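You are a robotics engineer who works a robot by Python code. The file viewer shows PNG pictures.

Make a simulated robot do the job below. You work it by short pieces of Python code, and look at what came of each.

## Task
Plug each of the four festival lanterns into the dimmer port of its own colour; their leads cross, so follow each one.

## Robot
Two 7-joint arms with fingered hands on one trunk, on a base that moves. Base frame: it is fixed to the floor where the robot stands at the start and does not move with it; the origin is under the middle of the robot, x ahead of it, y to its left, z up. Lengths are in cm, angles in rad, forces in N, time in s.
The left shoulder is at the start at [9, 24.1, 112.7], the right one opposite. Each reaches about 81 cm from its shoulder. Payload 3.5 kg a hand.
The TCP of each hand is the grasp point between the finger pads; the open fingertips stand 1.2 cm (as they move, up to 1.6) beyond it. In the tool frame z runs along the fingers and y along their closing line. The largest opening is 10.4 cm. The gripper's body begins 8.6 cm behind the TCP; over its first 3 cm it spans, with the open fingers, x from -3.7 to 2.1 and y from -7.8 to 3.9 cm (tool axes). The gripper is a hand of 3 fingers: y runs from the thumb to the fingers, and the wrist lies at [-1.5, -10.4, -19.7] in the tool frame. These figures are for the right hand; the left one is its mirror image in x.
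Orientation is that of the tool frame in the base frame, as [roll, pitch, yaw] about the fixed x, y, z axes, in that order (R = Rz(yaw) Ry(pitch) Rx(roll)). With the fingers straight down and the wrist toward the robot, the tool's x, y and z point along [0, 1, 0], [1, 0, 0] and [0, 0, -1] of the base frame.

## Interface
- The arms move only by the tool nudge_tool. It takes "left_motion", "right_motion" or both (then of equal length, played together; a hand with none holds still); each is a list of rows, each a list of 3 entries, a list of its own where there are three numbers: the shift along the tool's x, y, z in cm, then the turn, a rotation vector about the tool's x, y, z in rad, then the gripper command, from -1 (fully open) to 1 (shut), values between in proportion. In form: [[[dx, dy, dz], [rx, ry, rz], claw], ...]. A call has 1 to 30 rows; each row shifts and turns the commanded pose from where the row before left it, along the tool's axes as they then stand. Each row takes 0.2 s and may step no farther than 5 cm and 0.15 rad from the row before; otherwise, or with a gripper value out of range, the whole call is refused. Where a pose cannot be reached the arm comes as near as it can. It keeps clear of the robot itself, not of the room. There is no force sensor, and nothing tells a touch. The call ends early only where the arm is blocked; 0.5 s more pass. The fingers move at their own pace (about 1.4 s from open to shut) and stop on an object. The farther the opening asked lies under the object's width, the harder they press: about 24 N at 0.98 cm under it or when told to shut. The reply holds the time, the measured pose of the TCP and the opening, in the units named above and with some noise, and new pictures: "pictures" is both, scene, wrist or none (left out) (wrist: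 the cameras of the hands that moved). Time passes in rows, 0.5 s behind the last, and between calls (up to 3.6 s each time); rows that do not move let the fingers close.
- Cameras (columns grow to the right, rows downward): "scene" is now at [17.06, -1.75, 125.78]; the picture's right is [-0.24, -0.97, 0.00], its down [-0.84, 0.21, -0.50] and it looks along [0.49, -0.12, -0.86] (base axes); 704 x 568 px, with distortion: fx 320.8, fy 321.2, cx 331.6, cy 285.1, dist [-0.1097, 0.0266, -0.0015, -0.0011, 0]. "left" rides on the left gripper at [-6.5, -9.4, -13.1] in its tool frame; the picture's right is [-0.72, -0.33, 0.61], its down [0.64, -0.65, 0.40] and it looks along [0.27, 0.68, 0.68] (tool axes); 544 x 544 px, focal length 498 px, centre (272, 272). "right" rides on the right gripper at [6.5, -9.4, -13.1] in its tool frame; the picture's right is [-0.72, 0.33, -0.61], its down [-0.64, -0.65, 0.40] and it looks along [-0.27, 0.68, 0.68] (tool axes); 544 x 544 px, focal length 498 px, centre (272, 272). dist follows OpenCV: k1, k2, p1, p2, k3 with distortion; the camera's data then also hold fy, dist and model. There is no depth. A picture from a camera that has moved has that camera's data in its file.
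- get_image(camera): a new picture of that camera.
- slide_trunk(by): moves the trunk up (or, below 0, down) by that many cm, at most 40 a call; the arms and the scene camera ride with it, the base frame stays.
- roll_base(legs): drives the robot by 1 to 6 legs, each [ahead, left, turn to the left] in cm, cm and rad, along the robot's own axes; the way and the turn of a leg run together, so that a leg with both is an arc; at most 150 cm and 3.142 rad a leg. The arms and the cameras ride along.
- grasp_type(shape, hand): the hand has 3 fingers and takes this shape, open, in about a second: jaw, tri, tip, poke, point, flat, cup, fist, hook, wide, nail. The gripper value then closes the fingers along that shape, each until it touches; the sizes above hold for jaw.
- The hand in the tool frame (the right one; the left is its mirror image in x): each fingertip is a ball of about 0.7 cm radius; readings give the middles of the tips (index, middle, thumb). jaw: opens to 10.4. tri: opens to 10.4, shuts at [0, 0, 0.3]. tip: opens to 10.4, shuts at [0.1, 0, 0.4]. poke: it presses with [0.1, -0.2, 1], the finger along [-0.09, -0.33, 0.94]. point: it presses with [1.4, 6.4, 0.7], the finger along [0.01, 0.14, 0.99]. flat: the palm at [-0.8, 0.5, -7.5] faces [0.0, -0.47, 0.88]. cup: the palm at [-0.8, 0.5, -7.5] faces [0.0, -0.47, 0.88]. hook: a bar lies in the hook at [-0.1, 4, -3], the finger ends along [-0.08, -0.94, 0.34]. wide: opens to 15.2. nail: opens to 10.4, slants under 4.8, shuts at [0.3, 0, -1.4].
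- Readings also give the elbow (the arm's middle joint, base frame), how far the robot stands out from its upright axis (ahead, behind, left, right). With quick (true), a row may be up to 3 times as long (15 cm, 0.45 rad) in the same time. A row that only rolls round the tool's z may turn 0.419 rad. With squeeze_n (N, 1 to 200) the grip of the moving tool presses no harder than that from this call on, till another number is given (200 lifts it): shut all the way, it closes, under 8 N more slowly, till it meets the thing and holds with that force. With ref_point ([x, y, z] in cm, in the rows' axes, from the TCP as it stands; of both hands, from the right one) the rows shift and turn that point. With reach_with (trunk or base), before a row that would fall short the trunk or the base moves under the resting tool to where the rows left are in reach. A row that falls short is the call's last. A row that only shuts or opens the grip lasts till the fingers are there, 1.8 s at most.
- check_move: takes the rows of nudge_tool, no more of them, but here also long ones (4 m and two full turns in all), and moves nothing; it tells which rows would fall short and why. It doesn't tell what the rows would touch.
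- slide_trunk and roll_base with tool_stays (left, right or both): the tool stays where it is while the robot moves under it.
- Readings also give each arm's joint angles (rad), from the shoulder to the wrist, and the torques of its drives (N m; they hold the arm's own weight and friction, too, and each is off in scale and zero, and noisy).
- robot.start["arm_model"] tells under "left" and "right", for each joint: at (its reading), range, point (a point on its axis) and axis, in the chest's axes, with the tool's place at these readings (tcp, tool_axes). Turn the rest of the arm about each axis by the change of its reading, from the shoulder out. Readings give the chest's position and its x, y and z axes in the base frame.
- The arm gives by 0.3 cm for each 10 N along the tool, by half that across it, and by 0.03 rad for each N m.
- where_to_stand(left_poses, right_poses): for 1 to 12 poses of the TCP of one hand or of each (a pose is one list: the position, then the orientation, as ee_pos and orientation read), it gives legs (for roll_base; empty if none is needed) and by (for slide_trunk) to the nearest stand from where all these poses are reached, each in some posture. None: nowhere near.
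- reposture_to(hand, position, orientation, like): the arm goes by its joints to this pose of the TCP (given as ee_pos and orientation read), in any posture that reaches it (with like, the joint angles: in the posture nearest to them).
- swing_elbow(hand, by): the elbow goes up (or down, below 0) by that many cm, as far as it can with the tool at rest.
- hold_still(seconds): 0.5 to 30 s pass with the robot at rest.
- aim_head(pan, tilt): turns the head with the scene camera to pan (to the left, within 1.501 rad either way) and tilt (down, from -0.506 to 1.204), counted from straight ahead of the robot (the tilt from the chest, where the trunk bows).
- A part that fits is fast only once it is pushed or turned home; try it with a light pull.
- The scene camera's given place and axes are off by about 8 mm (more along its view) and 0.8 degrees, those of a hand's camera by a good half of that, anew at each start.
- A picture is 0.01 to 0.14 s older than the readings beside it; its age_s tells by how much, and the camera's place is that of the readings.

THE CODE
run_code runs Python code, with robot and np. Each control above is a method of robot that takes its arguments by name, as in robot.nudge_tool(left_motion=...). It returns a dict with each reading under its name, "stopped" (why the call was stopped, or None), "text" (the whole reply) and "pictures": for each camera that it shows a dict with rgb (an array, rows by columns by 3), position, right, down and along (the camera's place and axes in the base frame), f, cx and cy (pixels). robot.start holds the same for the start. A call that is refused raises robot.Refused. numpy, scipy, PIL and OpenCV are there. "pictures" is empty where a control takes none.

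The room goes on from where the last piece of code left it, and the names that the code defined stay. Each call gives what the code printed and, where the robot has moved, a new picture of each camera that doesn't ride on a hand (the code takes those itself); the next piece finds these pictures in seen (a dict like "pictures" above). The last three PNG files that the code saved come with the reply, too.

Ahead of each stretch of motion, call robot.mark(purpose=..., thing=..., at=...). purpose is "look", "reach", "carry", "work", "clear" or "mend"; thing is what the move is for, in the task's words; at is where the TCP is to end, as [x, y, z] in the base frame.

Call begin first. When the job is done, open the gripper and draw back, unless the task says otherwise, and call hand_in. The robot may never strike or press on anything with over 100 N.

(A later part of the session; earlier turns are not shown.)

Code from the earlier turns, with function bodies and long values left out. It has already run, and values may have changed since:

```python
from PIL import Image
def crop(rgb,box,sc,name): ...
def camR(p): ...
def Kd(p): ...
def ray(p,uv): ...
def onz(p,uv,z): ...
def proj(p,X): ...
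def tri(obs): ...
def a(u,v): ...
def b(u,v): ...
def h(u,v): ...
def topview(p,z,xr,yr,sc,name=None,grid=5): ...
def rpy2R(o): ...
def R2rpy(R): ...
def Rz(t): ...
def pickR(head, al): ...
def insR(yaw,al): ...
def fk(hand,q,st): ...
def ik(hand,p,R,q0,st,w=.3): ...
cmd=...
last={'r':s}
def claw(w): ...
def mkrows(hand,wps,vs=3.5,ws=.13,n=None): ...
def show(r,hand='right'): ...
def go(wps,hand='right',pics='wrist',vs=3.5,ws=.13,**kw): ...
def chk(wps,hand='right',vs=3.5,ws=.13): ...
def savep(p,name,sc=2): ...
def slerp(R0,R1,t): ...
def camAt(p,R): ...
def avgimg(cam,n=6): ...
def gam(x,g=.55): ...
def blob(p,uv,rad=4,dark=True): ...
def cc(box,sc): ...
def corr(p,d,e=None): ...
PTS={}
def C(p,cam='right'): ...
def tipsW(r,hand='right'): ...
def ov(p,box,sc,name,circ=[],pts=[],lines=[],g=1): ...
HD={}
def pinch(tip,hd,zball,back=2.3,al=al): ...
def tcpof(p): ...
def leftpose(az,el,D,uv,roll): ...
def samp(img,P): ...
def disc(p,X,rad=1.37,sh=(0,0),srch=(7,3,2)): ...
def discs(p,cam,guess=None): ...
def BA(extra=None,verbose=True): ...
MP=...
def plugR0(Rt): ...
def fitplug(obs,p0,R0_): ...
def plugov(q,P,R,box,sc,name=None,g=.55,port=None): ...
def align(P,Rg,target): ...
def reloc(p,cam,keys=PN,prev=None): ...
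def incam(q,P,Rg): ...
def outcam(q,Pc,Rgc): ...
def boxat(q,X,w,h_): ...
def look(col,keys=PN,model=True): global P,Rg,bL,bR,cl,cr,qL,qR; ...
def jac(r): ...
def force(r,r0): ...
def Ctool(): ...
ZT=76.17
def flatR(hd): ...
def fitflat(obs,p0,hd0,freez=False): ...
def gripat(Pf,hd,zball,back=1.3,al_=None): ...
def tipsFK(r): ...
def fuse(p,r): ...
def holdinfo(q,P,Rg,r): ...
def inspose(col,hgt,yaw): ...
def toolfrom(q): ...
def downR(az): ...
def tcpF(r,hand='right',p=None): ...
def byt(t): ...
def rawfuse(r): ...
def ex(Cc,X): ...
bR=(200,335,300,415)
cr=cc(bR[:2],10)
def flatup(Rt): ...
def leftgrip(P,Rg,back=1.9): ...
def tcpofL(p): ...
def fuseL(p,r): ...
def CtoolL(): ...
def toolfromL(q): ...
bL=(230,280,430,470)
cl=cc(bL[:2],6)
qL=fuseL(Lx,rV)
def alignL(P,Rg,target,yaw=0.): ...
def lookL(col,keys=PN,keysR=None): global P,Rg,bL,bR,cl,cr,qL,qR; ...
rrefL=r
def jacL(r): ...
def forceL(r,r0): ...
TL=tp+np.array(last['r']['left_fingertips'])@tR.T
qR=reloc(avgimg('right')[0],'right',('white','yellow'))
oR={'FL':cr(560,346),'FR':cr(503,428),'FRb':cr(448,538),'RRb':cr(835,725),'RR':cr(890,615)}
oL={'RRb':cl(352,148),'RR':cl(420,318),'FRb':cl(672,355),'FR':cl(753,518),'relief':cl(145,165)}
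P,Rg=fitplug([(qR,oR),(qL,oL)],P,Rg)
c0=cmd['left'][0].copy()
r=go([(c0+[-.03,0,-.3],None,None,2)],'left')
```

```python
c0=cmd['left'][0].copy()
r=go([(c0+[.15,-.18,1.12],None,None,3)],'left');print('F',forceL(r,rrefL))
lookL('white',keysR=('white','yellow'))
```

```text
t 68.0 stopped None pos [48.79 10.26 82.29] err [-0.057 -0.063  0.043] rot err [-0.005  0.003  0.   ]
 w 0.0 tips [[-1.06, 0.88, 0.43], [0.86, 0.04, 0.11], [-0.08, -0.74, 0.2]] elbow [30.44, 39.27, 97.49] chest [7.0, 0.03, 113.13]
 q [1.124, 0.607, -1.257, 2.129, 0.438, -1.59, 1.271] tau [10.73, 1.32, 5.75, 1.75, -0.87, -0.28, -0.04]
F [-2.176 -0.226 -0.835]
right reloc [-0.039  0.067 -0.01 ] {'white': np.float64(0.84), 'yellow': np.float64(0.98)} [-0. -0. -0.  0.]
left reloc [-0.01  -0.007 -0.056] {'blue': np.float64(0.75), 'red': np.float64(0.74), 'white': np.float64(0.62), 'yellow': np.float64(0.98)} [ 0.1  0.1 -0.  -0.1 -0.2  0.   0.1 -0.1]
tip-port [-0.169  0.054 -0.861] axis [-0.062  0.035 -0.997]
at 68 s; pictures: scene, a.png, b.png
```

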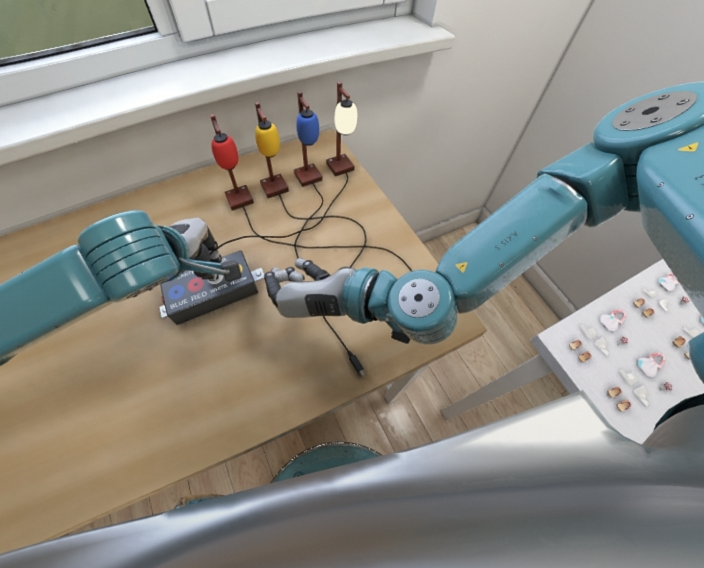

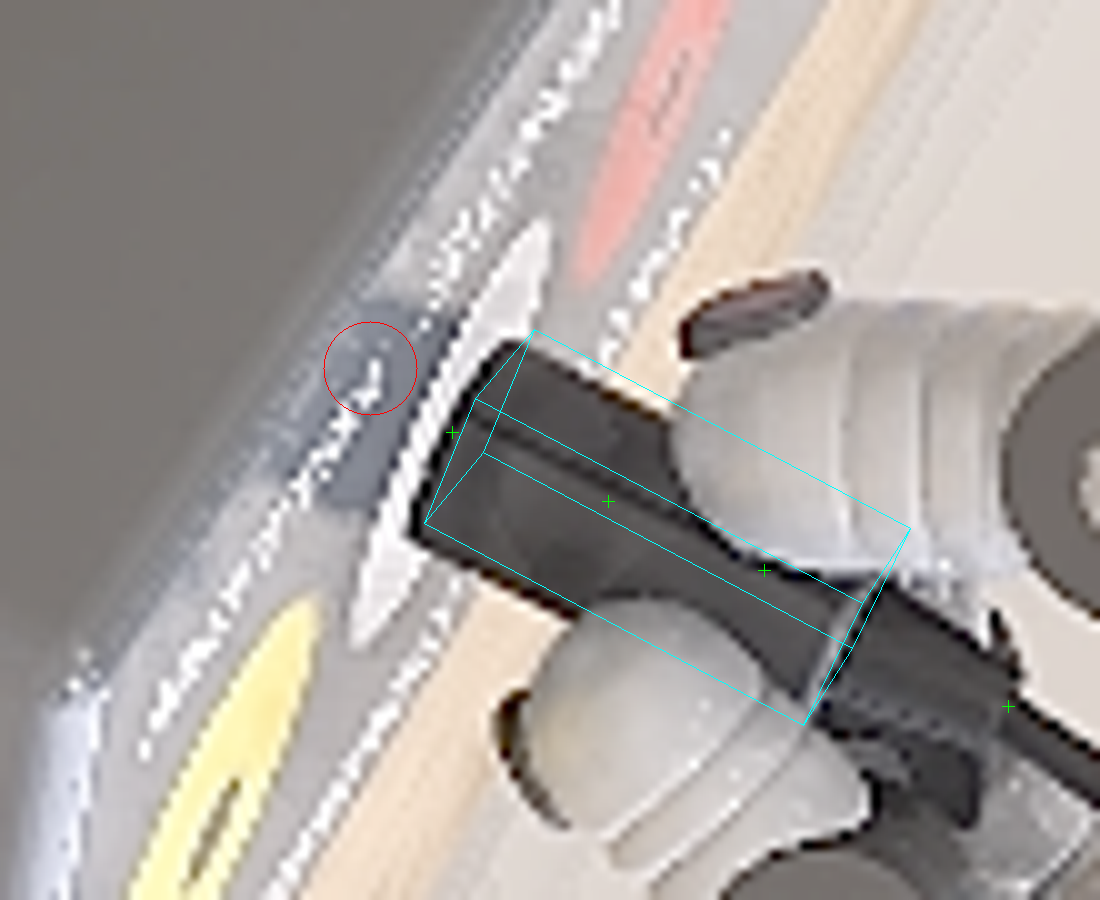

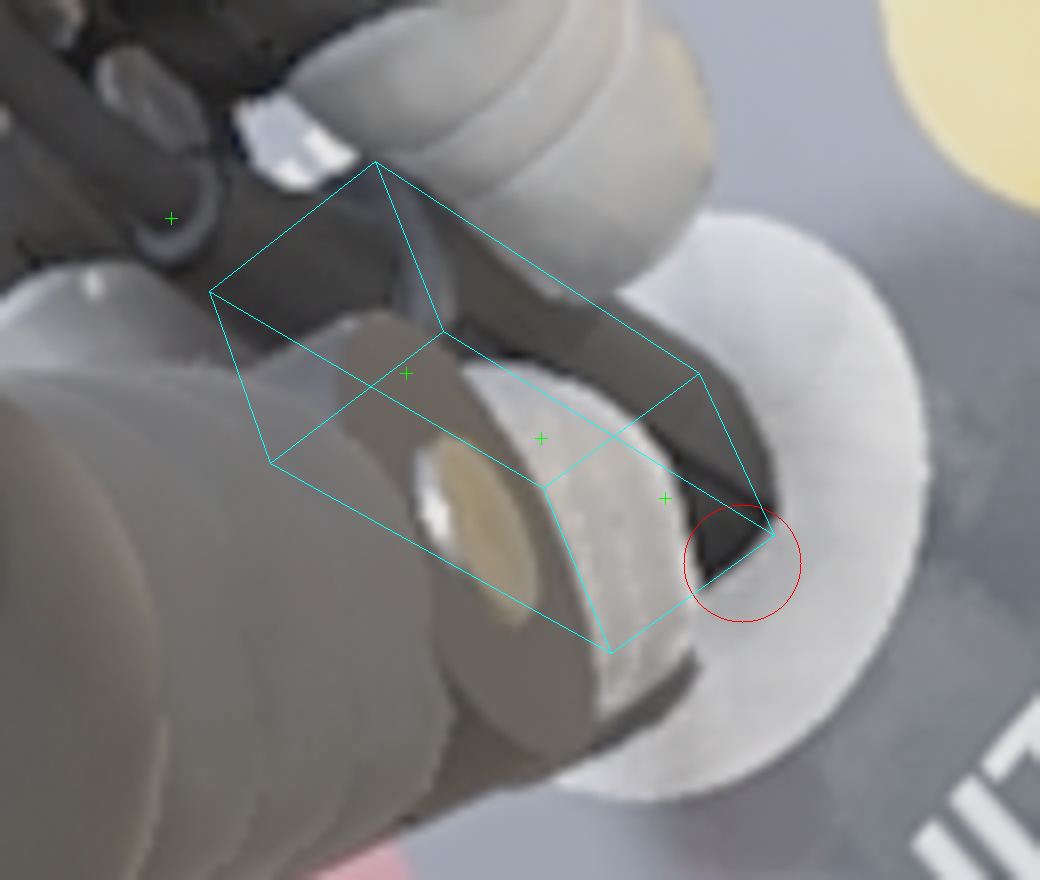

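```python
c0=cmd['left'][0].copy()
r=go([(c0+[-.04,0,.15],None,None,1)],'left');print('F',forceL(r,rrefL))
qR=reloc(avgimg('right',3)[0],'right',('white','yellow'));ov(qR,bR,8,'a.png',g=.6,pts=[PTS['Pwhite']])
pS=np.array([46.5,16,91.])
robot.mark(purpose='clear',thing="white lantern's plug",at=pS.tolist())
c0=cmd['left'][0].copy()
r=go([(c0+[0,0,-.1],None,claw(2.4),2),(None,None,None,1),(c0+[0,1.2,2.2],None,None,2),(c0+[-.5,4.5,5],None,None,2),(pS,None,None,2)],'left')
Wx,_=avgimg('right',4);Lx,_=avgimg('left',4);Sx,_=avgimg('scene',4);savep(Wx,'right.png');savep(Lx,'left.png')
```

```text
t 68.7 stopped None pos [48.82 10.43 82.41] err [0.013 0.107 0.013] rot err [-0.004  0.004  0.001]
 w 0.0 tips [[-1.09, 0.81, 0.52], [1.0, -0.05, 0.21], [-0.03, -0.7, 0.23]] elbow [30.44, 39.27, 97.49] chest [7.02, 0.04, 113.15]
 q [1.126, 0.606, -1.255, 2.131, 0.438, -1.595, 1.271] tau [11.56, 0.92, 6.31, 2.76, -1.06, -0.15, 0.02]
F [-0.449 -0.264 -4.238]
right reloc [-0.037  0.067 -0.   ] {'white': np.float64(0.8), 'yellow': np.float64(0.98)} [ 0.   0.1 -0.  -0. ]
t 72.2 stopped None pos [46.48 15.96 91.05] err [-0.02 -0.04  0.05] rot err [-0.004  0.002  0.   ]
 w 2.27 tips [[-0.91, 1.88, 0.39], [0.81, 1.87, 0.39], [0.02, -2.0, 0.29]] elbow [29.2, 44.02, 102.64] chest [7.14, 0.04, 113.08]
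 q [1.241, 0.803, -1.08, 2.361, 0.714, -1.714, 1.234] tau [9.4, 1.59, 4.71, 1.38, -0.38, 0.05, 0.11]
at 72 s; pictures: scene, a.png, right.png, left.png
```

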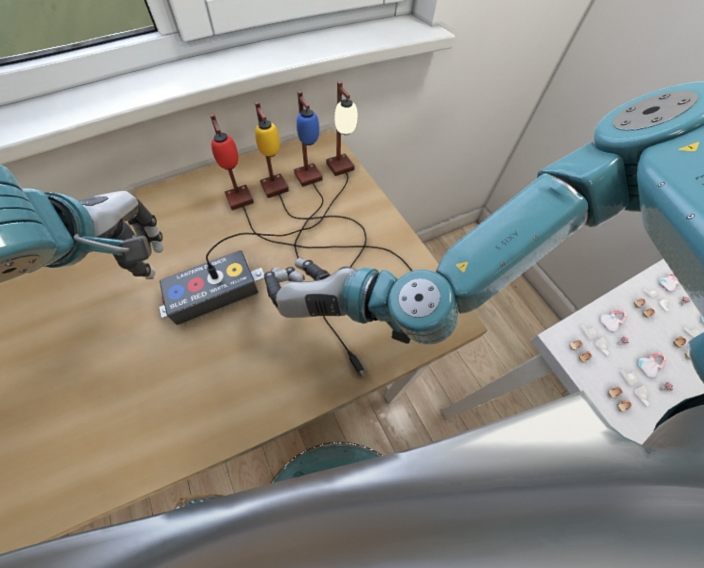

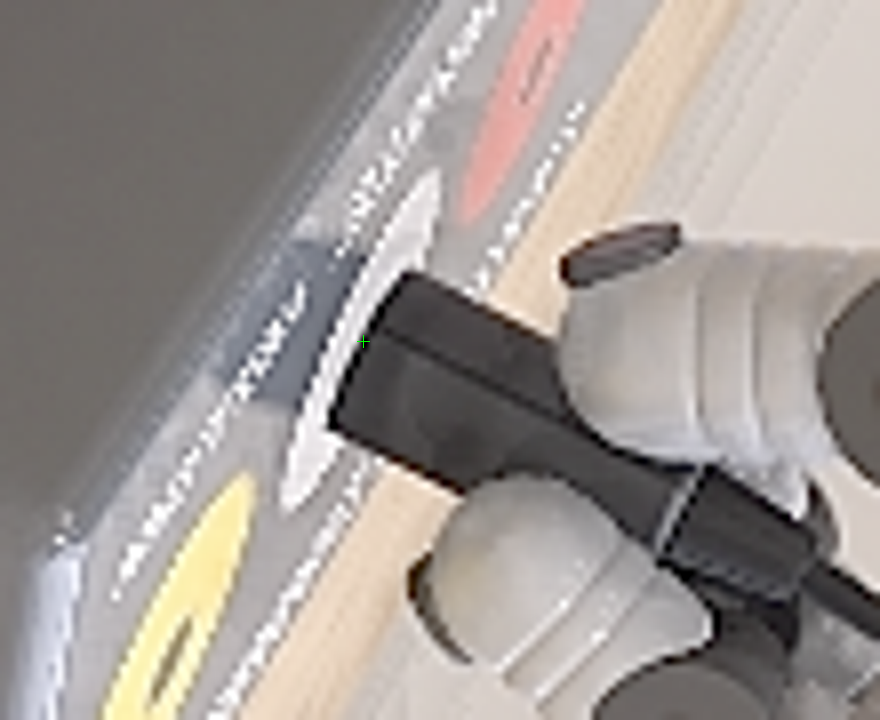

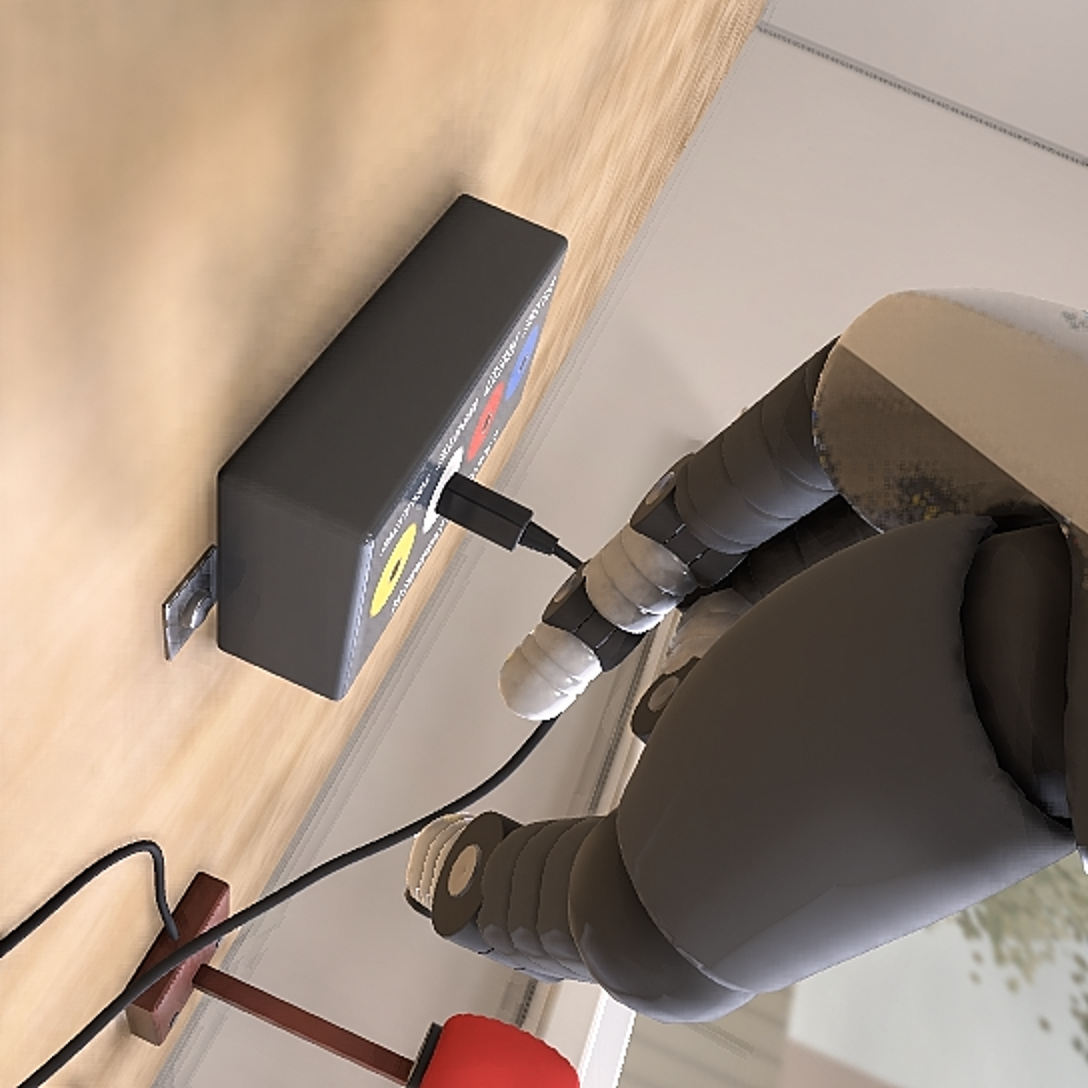

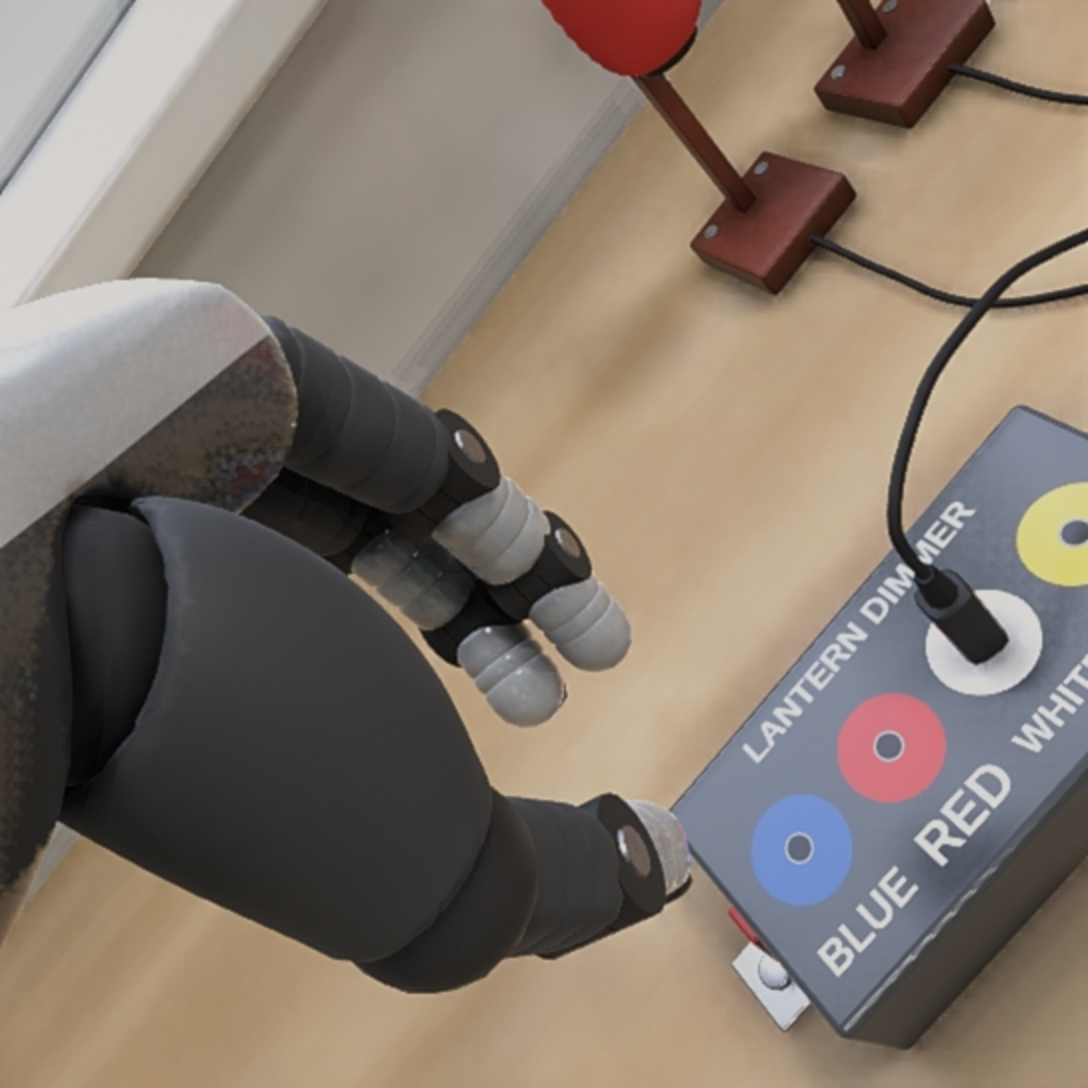

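```python
qS=C(Sx,'scene');qR=reloc(Wx,'right',('yellow','red'));qL=reloc(Lx,'left',('blue','red'))
def dense(pts,n=20):
    pts=np.array(pts,float);return np.concatenate([np.linspace(pts[i],pts[i+1],n) for i in range(len(pts)-1)])
cur=dense([(212,268),(208,262),(207,253),(215,244),(232,236),(255,235),(280,243),(298,246),(318,240)])
for uv in [(582,567),(548,725),(480,790),(400,835),(230,910),(100,1020),(20,1085)]:
    res=[tri([(qR,h(*uv)),(qS,c)]) for c in cur];b_=min(res,key=lambda x:x[1][0]);print(uv,b_[0],round(b_[1][0],2))
def frontof(k): return PTS['T'+k]-.97*np.array([np.cos(HD[k]),np.sin(HD[k]),0])
Pb=frontof('blue');pg,Rg_=gripat(Pb,HD['blue'],ZT+.62,back=.5,al_=0.);print(pg)
robot.mark(purpose='reach',thing="blue lantern's plug",at=pg.tolist())
R0=cmd['right'][1]
wp=[([38,-16,84.5],slerp(R0,Rg_,.75),claw(1.7)),(pg+[0,.05,3],Rg_,None,3),(pg+[0,.05,1.2],None,None,2)]
chk(wp)
r=go(wp);rref=r
Wx,_=avgimg('right',3);qR=fuse(Wx,r);T=tipsFK(r);print(T)
plugov(qR,Pb,flatR(HD['blue']),(150,290,390,530),4.5,'a.png')
Sx,_=avgimg('scene',3);ov(C(Sx,'scene'),(370,270,470,350),10,'b.png',circ=[(t,.7) for t in T],pts=[PTS['Tblue'],PTS['Tred']],g=.7);
```

```text
right reloc [-0.045  0.062  0.04 ] {'yellow': np.float64(1.0), 'red': np.float64(0.7)} [ 0.  -0.1 -0.1  0.2]
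left reloc [-0.013  0.025 -0.035] {'blue': np.float64(1.0), 'red': np.float64(1.0)} [ 0.   0.2 -0.  -0.2]
(582, 567) [49.268  9.891 84.617] 0.0
(548, 725) [51.998  6.287 85.516] 0.01
(480, 790) [52.672  3.793 84.539] 0.02
(400, 835) [53.533  2.167 83.143] 0.01
(230, 910) [52.619 -1.954 80.653] 0.02
(100, 1020) [52.072 -5.209 79.786] 0.03
(20, 1085) [52.765 -6.46  79.076] 0.01
[ 35.089 -21.279  77.15 ]
12 every row is in reach
right fingertips at the last pose, as now bent (base frame): [[34.7, -19.5, 77.8], [35.9, -21.6, 83.0], [35.3, -23.3, 77.9]]
t 75.1 stopped None pos [ 35.09 -21.32  78.11] err [ 0.001 -0.091 -0.24 ] rot err [ 0.001 -0.002  0.002]
 w 1.66 tips [[0.06, 1.53, 0.37], [-0.79, -0.36, -4.74], [-0.02, -1.63, 0.34]] elbow [23.75, -50.56, 112.39] chest [7.14, 0.04, 113.03]
 q [1.904, 1.14, -2.288, 2.128, 1.967, -0.625, -1.148] tau [8.83, -0.91, 4.48, 1.24, 0.3, 0.3, 0.25]
[[ 34.774 -19.824  77.894]
 [ 35.3   -22.941  77.928]]
at 75 s; pictures: scene, a.png, b.png
```

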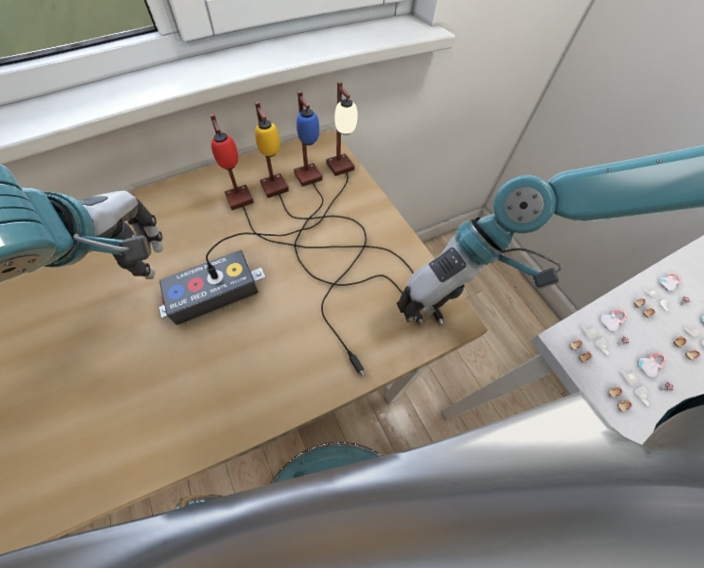

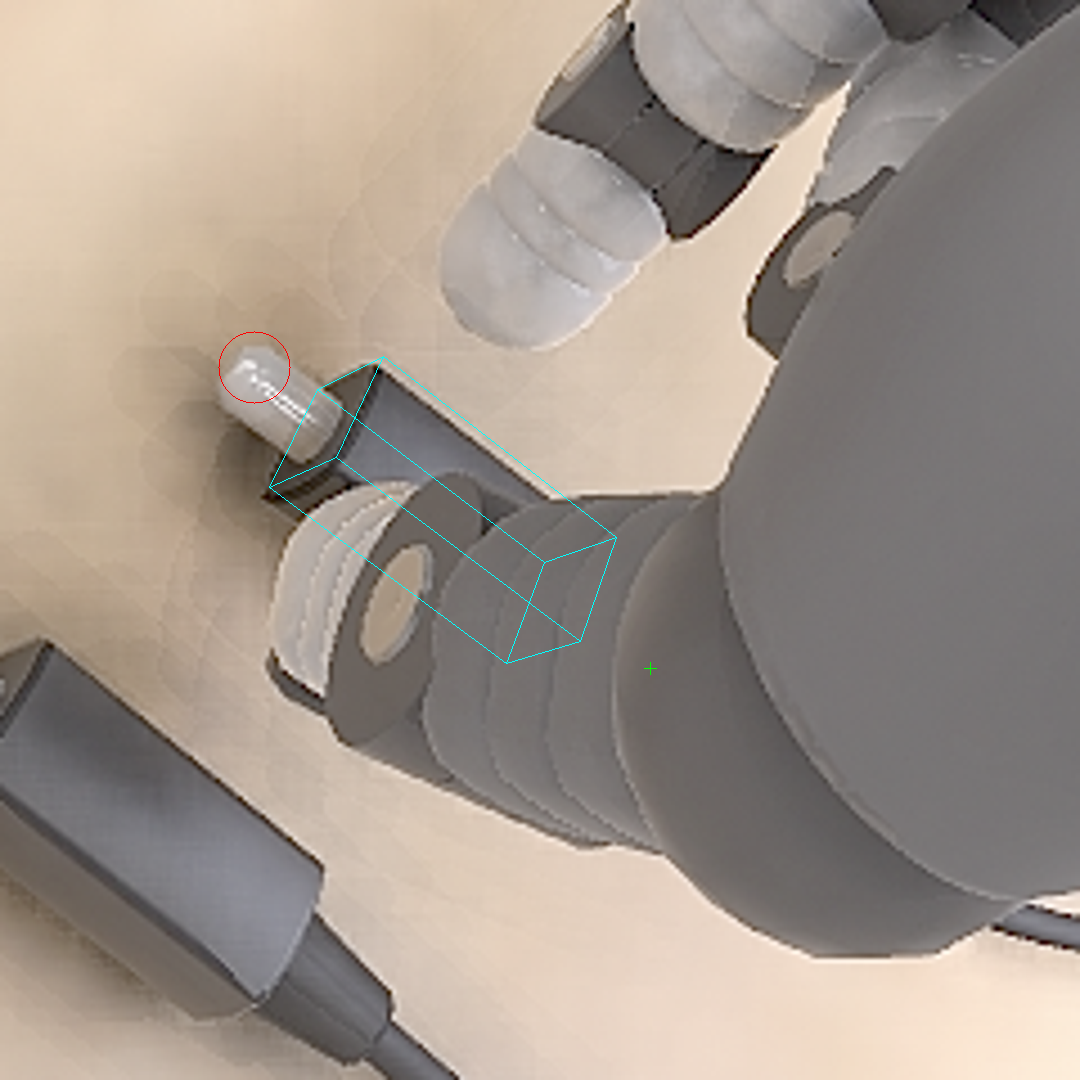

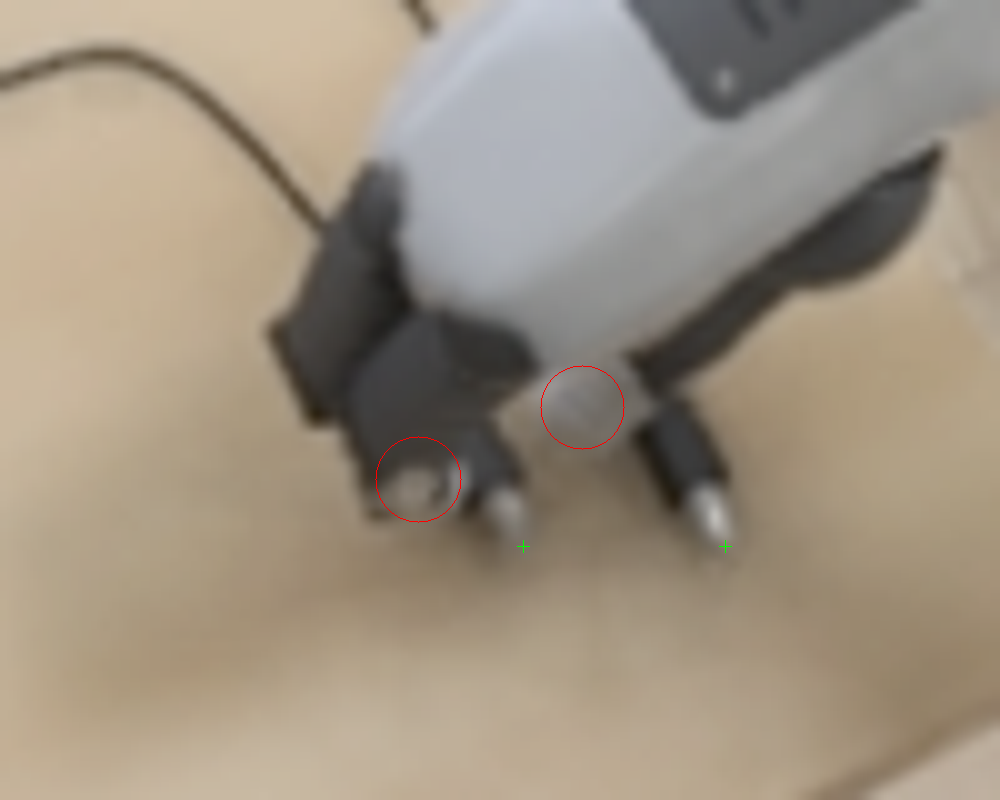

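```python
r=go([(pg+[0,-.02,.03],None,None,2),(None,None,1.,1),(None,None,1.,2)],squeeze_n=8);print(tipsFK(r),force(r,rref))
Wx,_=avgimg('right',2);ov(Wx,(190,330,330,450),8,'a.png',g=.55)
pH=np.array([46.5,-1,88.]);RH=insR(np.radians(-6),0.)
R0=cmd['right'][1];c0=cmd['right'][0].copy()
wpH=[(c0+[.3,0,2],None,None,2),([39.5,-14,85],slerp(R0,RH,.35),None),(pH,RH,None)]
chk(wpH,vs=3)
```

```text
t 76.9 stopped None pos [ 35.16 -21.39  77.32] err [ 0.071 -0.091  0.14 ] rot err [-0.    -0.004 -0.   ]
 w 0.56 tips [[0.05, 1.07, 0.35], [-0.91, -0.3, -4.91], [0.03, -1.28, 0.31]] elbow [24.03, -50.56, 111.73] chest [7.04, -0.01, 112.94]
 q [1.848, 1.136, -2.253, 2.107, 1.95, -0.618, -1.154] tau [7.41, -0.37, 2.99, 1.24, 0.04, 0.11, 0.21]
[[ 34.891 -20.34   76.881]
 [ 35.238 -22.665  76.924]] [1.614 1.255 3.016]
15 right hand would fall short: row 8, 9, 10 (row 8: joint 4 at its end (1 is at the shoulder); short by 0.6 cm and 0.035 rad; another posture of the arm reaches the last pose; with reach_with the robot looks for a place from which the rows are in reach)
right fingertips at the last pose, as now bent (base frame): [[46.9, -0.1, 87.8], [41.5, -0.9, 88.8], [46.6, -2.3, 87.9]]
at 77 s; pictures: scene, a.png
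```

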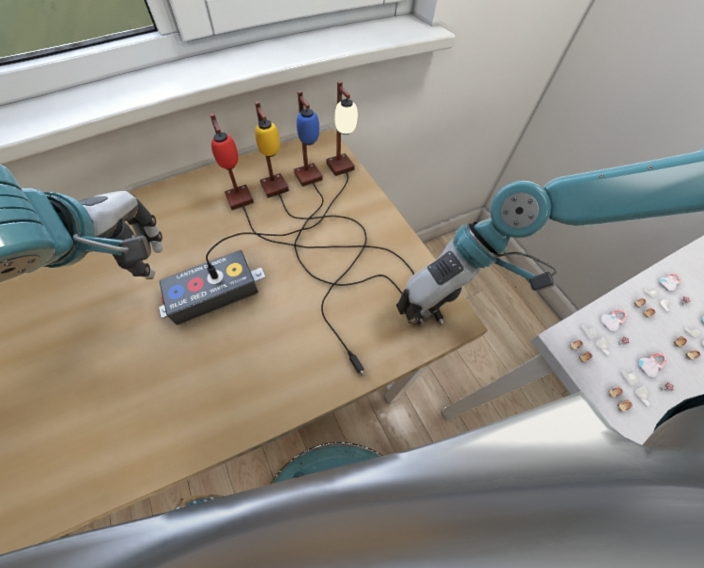

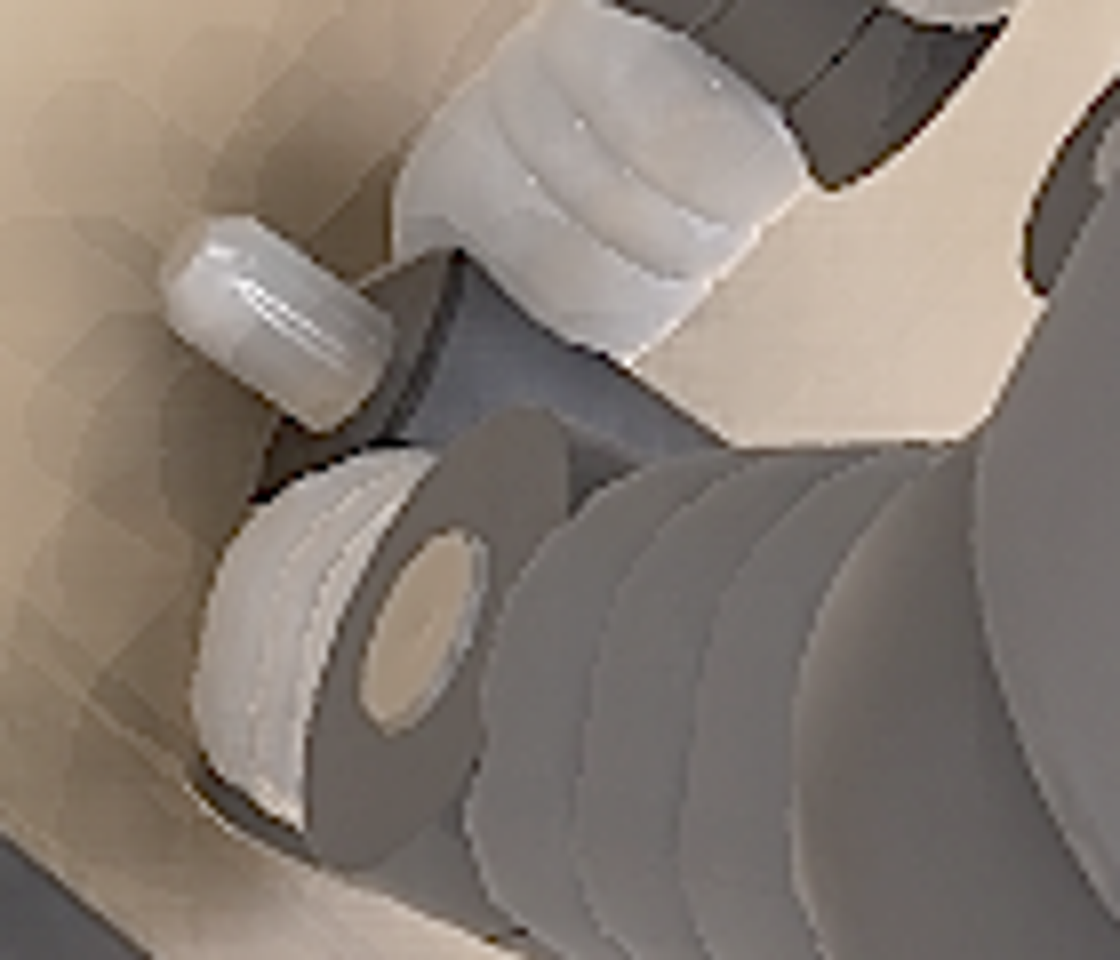

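```python
wpH=[(c0+[.3,0,2],None,None,2),([44,-11,84.5],slerp(R0,RH,.28),None),(pH,RH,None)]
rows,_=mkrows('right',wpH,3);t_=robot.check_move(right_motion=rows)['text'];print(t_)
if 'every row' in t_:
    robot.mark(purpose='carry',thing="blue lantern's plug, to the left hand",at=pH.tolist())
    r=go(wpH,vs=3);rH=r
    Wx,_=avgimg('right',4);Sx,_=avgimg('scene',4);qR=fuse(Wx,rH);qS=C(Sx,'scene')
    bR=(200,335,300,415);bS=boxat(qS,pH+[1,0,2],110,100);cr=cc(bR[:2],10);cs=cc(bS[:2],10)
    ov(qR,bR,10,'a.png',g=.5);ov(qS,bS,10,'c.png',g=.6)
```

```text
every row is in reach
right fingertips at the last pose, as now bent (base frame): [[46.9, -0.1, 87.8], [41.5, -0.9, 88.8], [46.6, -2.3, 87.9]]
t 80.5 stopped None pos [46.41 -1.02 87.82] err [-0.09 -0.02 -0.18] rot err [ 0.003 -0.004 -0.001]
 w 0.41 tips [[0.15, 1.06, 0.4], [-0.84, -0.17, -5.87], [0.03, -1.11, 0.33]] elbow [30.78, -36.52, 95.45] chest [6.93, -0.02, 113.09]
 q [1.122, 0.504, -1.888, 2.162, -0.878, -1.281, 0.152] tau [9.07, 0.58, 4.06, 3.77, -0.95, -0.01, 0.24]
at 81 s; pictures: scene, a.png, c.png
```

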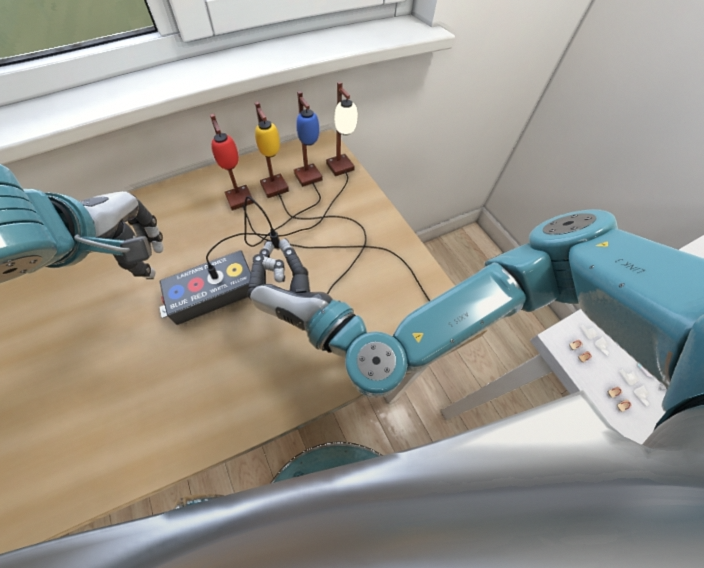

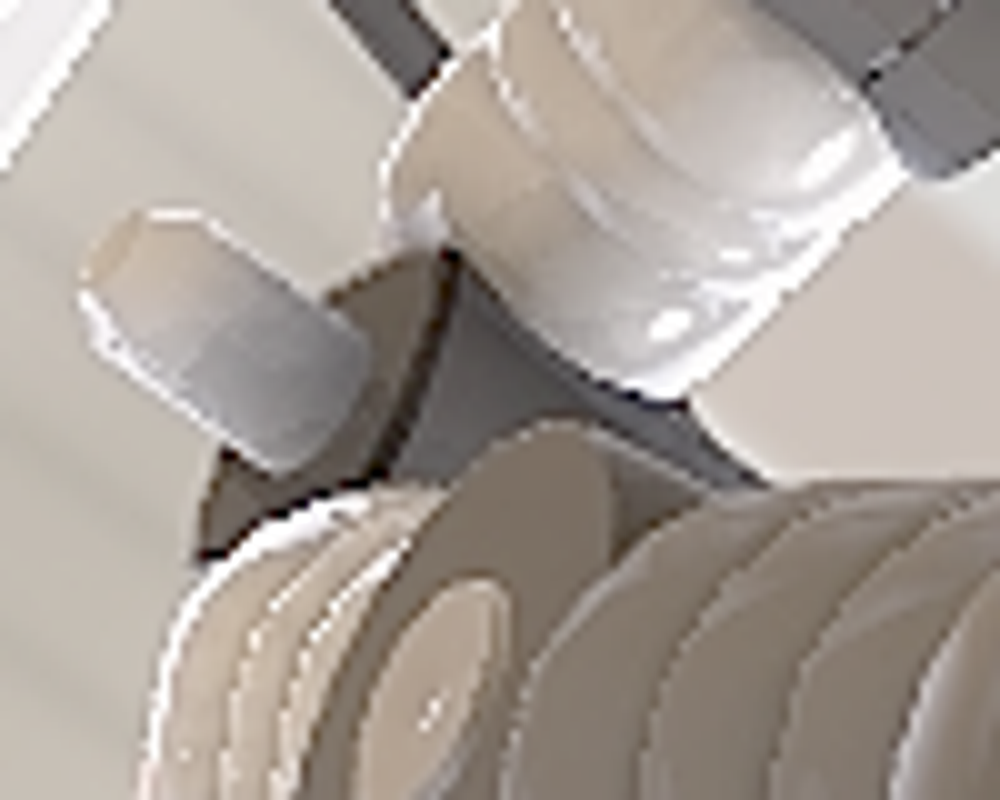

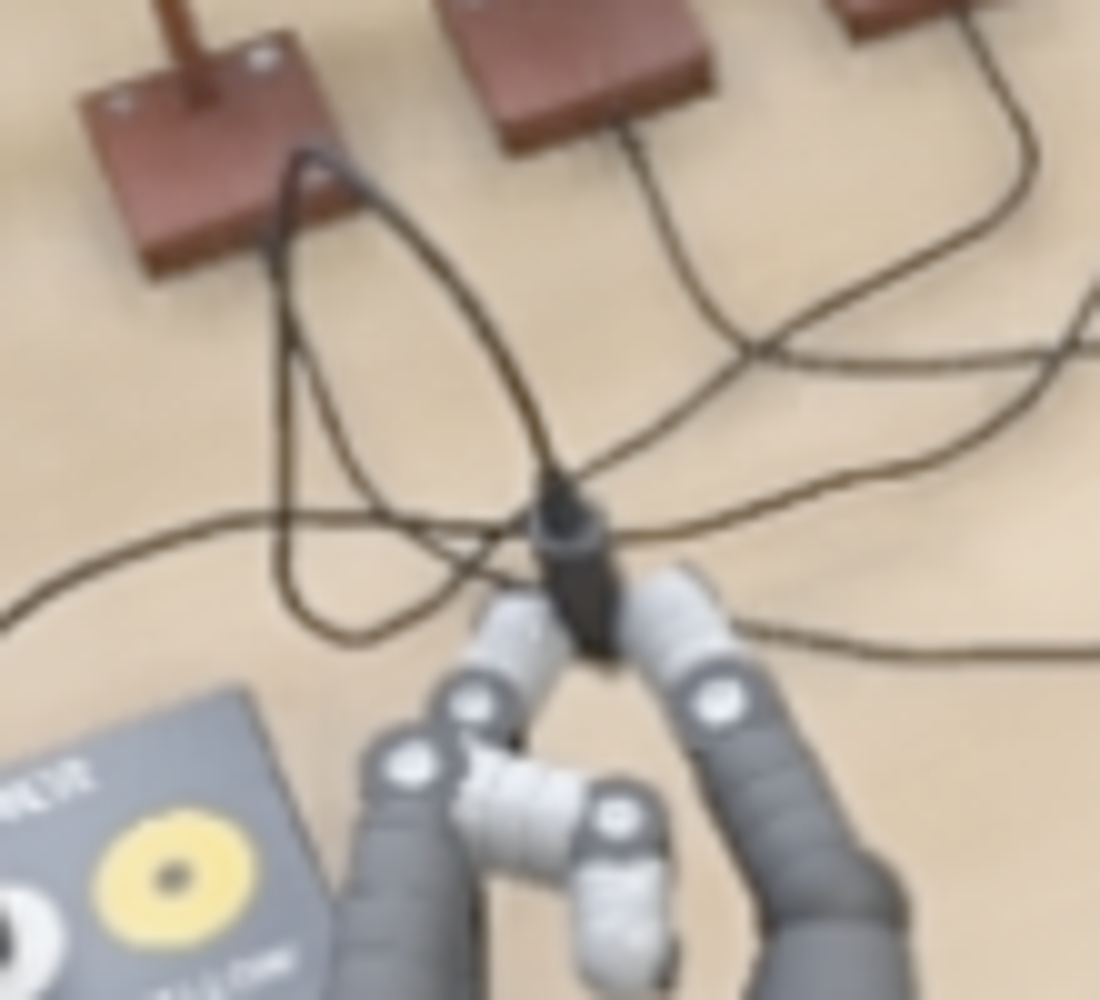

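```python
oR={'ball':cr(165,295),'FL':cr(452,248),'FR':cr(372,480),'FRb':cr(197,558)}
oS={'relief':cs(553,485),'RL':cs(540,550),'RR':cs(605,540)}
P,Rg=fitplug([(qR,oR),(qS,oS)],pH+[.5,0,-.5],flatup(RH));print(P,Rg);holdinfo(qR,P,Rg,rH)
PH,RgH=P.copy(),Rg.copy()
savep(Wx,'right.png');Lx,_=avgimg('left',3);savep(Lx,'left.png')
```

```text
res [-0.1 -1.1  0.3  0.5 -0.1  0.1 -0.1  0.5  0.1 -0.6 -0.7  0.5 -0.6  0.9]
[47.197 -1.138 87.29 ] [[-0.983  0.177 -0.043]
 [ 0.178  0.984 -0.025]
 [ 0.038 -0.032 -0.999]]
front in tool [ 0.594 -0.08   0.735] axis [ 0.998 -0.033 -0.045] alpha -2.5701317832112847
  tip in plug frame [ 0.437  1.096 -0.466]
  tip in plug frame [ 0.351 -1.077 -0.51 ]
at 81 s; pictures: right.png, left.png
```

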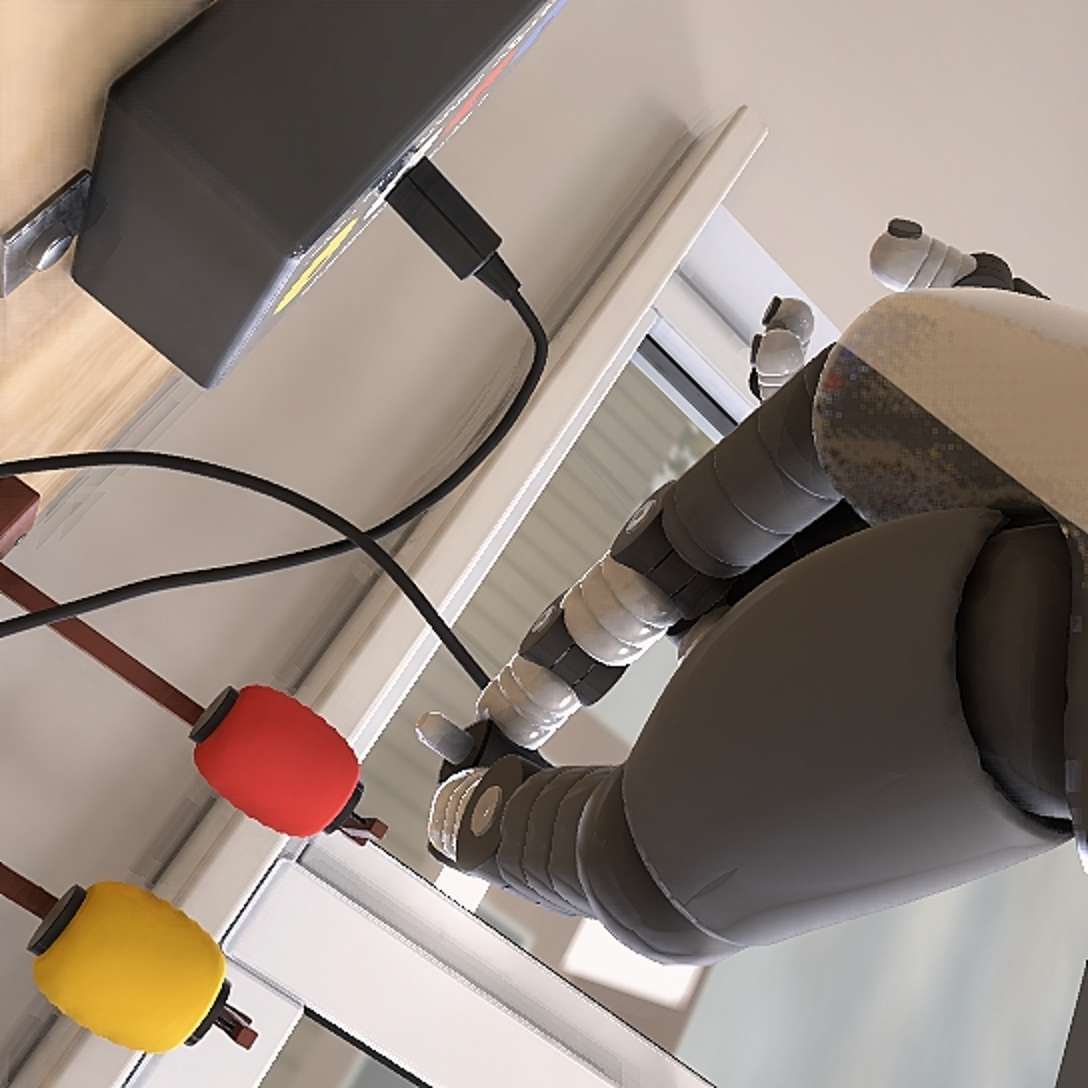

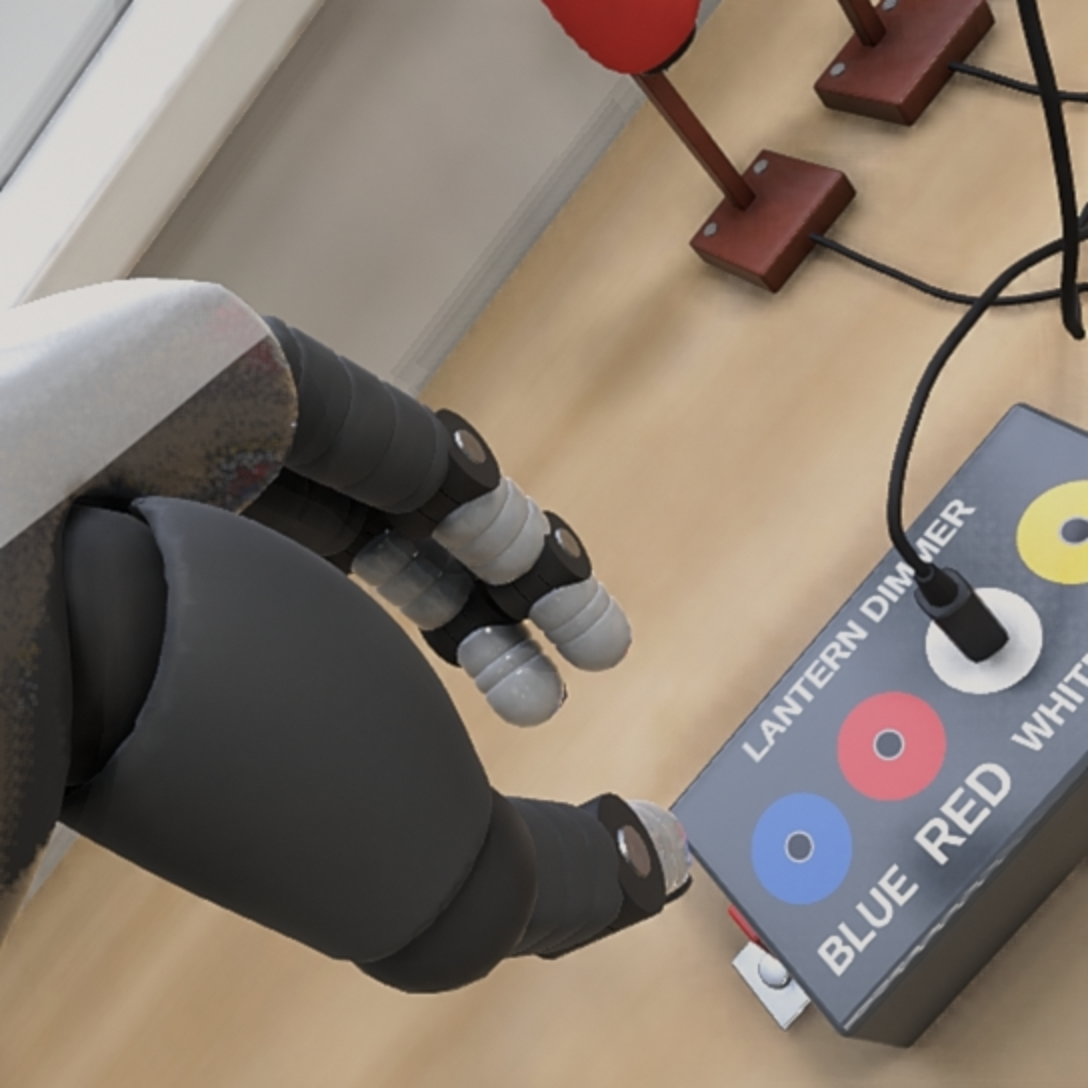

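```python
qL=reloc(Lx,'left',('blue','red'))
cur=dense([cs(*p) for p in [(553,480),(520,390),(450,275),(380,195),(310,155),(288,190),(280,300),(283,500),(288,600),(350,640),(430,605),(500,535),(600,465),(760,352)]])
for uv in [(485,682),(430,612),(370,545),(300,502),(200,468),(100,458),(10,470)]:
    res=[(tri([(qR,h(*uv)),(qS,c)]),i) for i,c in enumerate(cur)];res.sort(key=lambda x:x[0][1][0]);print('R',uv,[(b_[0][0].round(1).tolist(),b_[1]//20) for b_ in res[:3]])
for uv in [(1028,0),(1050,100),(1066,220),(1072,330)]:
    res=[(tri([(qL,h(*uv)),(qS,c)]),i) for i,c in enumerate(cur)];res.sort(key=lambda x:x[0][1][0]);print('L',uv,[(b_[0][0].round(1).tolist(),b_[1]//20) for b_ in res[:3]])
for z in (91,92,93,94,95): print(z,[onz(qS,cs(*p),z).round(1).tolist() for p in [(520,390),(450,275),(380,195),(310,155)]])
```

```text
left reloc [-0.003  0.021 -0.031] {'blue': np.float64(1.0), 'red': np.float64(1.0)} [ 0.   0.2 -0.  -0.1]
R (485, 682) [([48.5, 0.9, 87.5], 10), ([51.8, 2.8, 88.8], 6), ([48.5, 0.9, 87.5], 10)]
R (430, 612) [([49.3, 1.8, 86.1], 9), ([51.6, 3.2, 86.8], 6), ([51.6, 3.2, 86.8], 7)]
R (370, 545) [([50.3, 2.8, 84.6], 8), ([50.3, 2.8, 84.6], 9), ([51.6, 3.6, 84.8], 7)]
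R (300, 502) [([52.6, 3.9, 83.1], 7), ([52.6, 3.9, 83.1], 8), ([52.5, 3.9, 83.1], 8)]
R (200, 468) [([54.7, 4.2, 81.0], 7), ([53.8, 3.7, 81.0], 8), ([53.9, 3.8, 81.0], 8)]
R (100, 458) [([57.8, 4.4, 78.9], 7), ([54.9, 2.9, 79.2], 9), ([57.9, 4.4, 78.9], 7)]
R (10, 470) [([61.9, 4.5, 77.0], 6), ([56.3, 2.0, 77.9], 10), ([56.2, 2.0, 77.9], 9)]
L (1028, 0) [([52.2, 2.3, 90.8], 5), ([55.5, 0.5, 88.0], 2), ([55.6, 0.5, 87.9], 2)]
L (1050, 100) [([57.5, -0.1, 83.4], 1), ([51.8, 2.7, 89.0], 6), ([57.5, -0.1, 83.3], 1)]
L (1066, 220) [([51.8, 3.4, 86.2], 7), ([62.2, -1.5, 73.9], 11), ([62.2, -1.5, 73.9], 12)]
L (1072, 330) [([53.6, 3.4, 80.7], 8), ([54.4, 3.1, 79.6], 9), ([54.3, 3.2, 79.8], 9)]
91 [[48.9, -0.8, 91.0], [51.4, -0.1, 91.0], [53.3, 0.7, 91.0], [54.4, 1.6, 91.0]]
92 [[48.0, -0.9, 92.0], [50.4, -0.2, 92.0], [52.2, 0.6, 92.0], [53.3, 1.5, 92.0]]
93 [[47.1, -0.9, 93.0], [49.4, -0.3, 93.0], [51.2, 0.5, 93.0], [52.2, 1.4, 93.0]]
94 [[46.1, -0.9, 94.0], [48.4, -0.3, 94.0], [50.1, 0.4, 94.0], [51.1, 1.3, 94.0]]
95 [[45.2, -1.0, 95.0], [47.4, -0.4, 95.0], [49.0, 0.3, 95.0], [50.0, 1.2, 95.0]]
at 81 s; pictures: none, as the robot has not moved
```

```python
def leftgrip(P,Rg,az,back=1.95):
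    z=Rg[:,2];y=np.array([np.cos(az),np.sin(az),0]);y=y-z*(y@z);y/=np.linalg.norm(y);R=np.array([np.cross(y,z),y,z]).T
    return P-back*z-R@np.array([0,.1,.33]),R
pLg,RLg=leftgrip(PH-[.05,.03,0],RgH,np.radians(-27));print(pLg)
R0=cmd['left'][1]
wpL=[([46.3,6,96],slerp(R0,RLg,.7),claw(2.0)),(pLg+[0,0,6.3],RLg,None),(pLg+[0,0,1.8],None,None,3)]
rows,_=mkrows('left',wpL+[(pLg,None,None)]);t_=robot.check_move(left_motion=rows)['text'];print(t_)
def checkL():
    global qL,bL,cl,TL
    Lx,_=avgimg('left',4);qL=fuseL(Lx,last['r']);tp,tR=toolfromL(qL);TL=tp+np.array(last['r']['left_fingertips'])@tR.T;print(TL)
    bL=(230,280,430,470);cl=cc(bL[:2],6)
    im=plugov(qL,PH,RgH,bL,6,None,g=.6)
    im2=ov(qL,bL,6,None,circ=[(t,.7) for t in TL],g=.6)
    Image.fromarray(np.where((im2[...,0:1]==255)&(im2[...,1:2]==0),im2,im)).save('a.png');savep(Lx,'left.png')
if 'every row' in t_:
    robot.mark(purpose='reach',thing="blue lantern's plug",at=pLg.tolist())
    r=go(wpL,'left');checkL()
```

```text
[47.155 -1.067 89.57 ]
every row is in reach
left fingertips at the last pose, as now bent (base frame): [[48.4, -2.7, 89.3], [49.2, -1.2, 89.2], [45.4, -0.2, 89.5]]
t 83.0 stopped None pos [47.14 -0.91 91.51] err [-0.015  0.157  0.14 ] rot err [ 0.    -0.     0.001]
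 w 1.93 tips [[-0.82, 1.74, 0.37], [0.89, 1.69, 0.41], [0.09, -1.75, 0.26]] elbow [36.21, 31.79, 102.13] chest [7.04, -0.02, 113.03]
 q [1.363, 0.346, -1.187, 2.033, 0.791, -1.59, 1.002] tau [9.94, -0.38, 4.56, 2.19, -0.1, 0.31, 0.1]
[[46.992 -1.088 91.512]
 [47.14  -0.91  91.51 ]
 [47.097 -0.972 91.655]
 [47.155 -1.067 91.37 ]]
[[48.258 -2.54  91.132]
 [48.988 -0.997 91.025]
 [45.569 -0.139 91.291]]
at 83 s; pictures: scene, a.png, left.png
```

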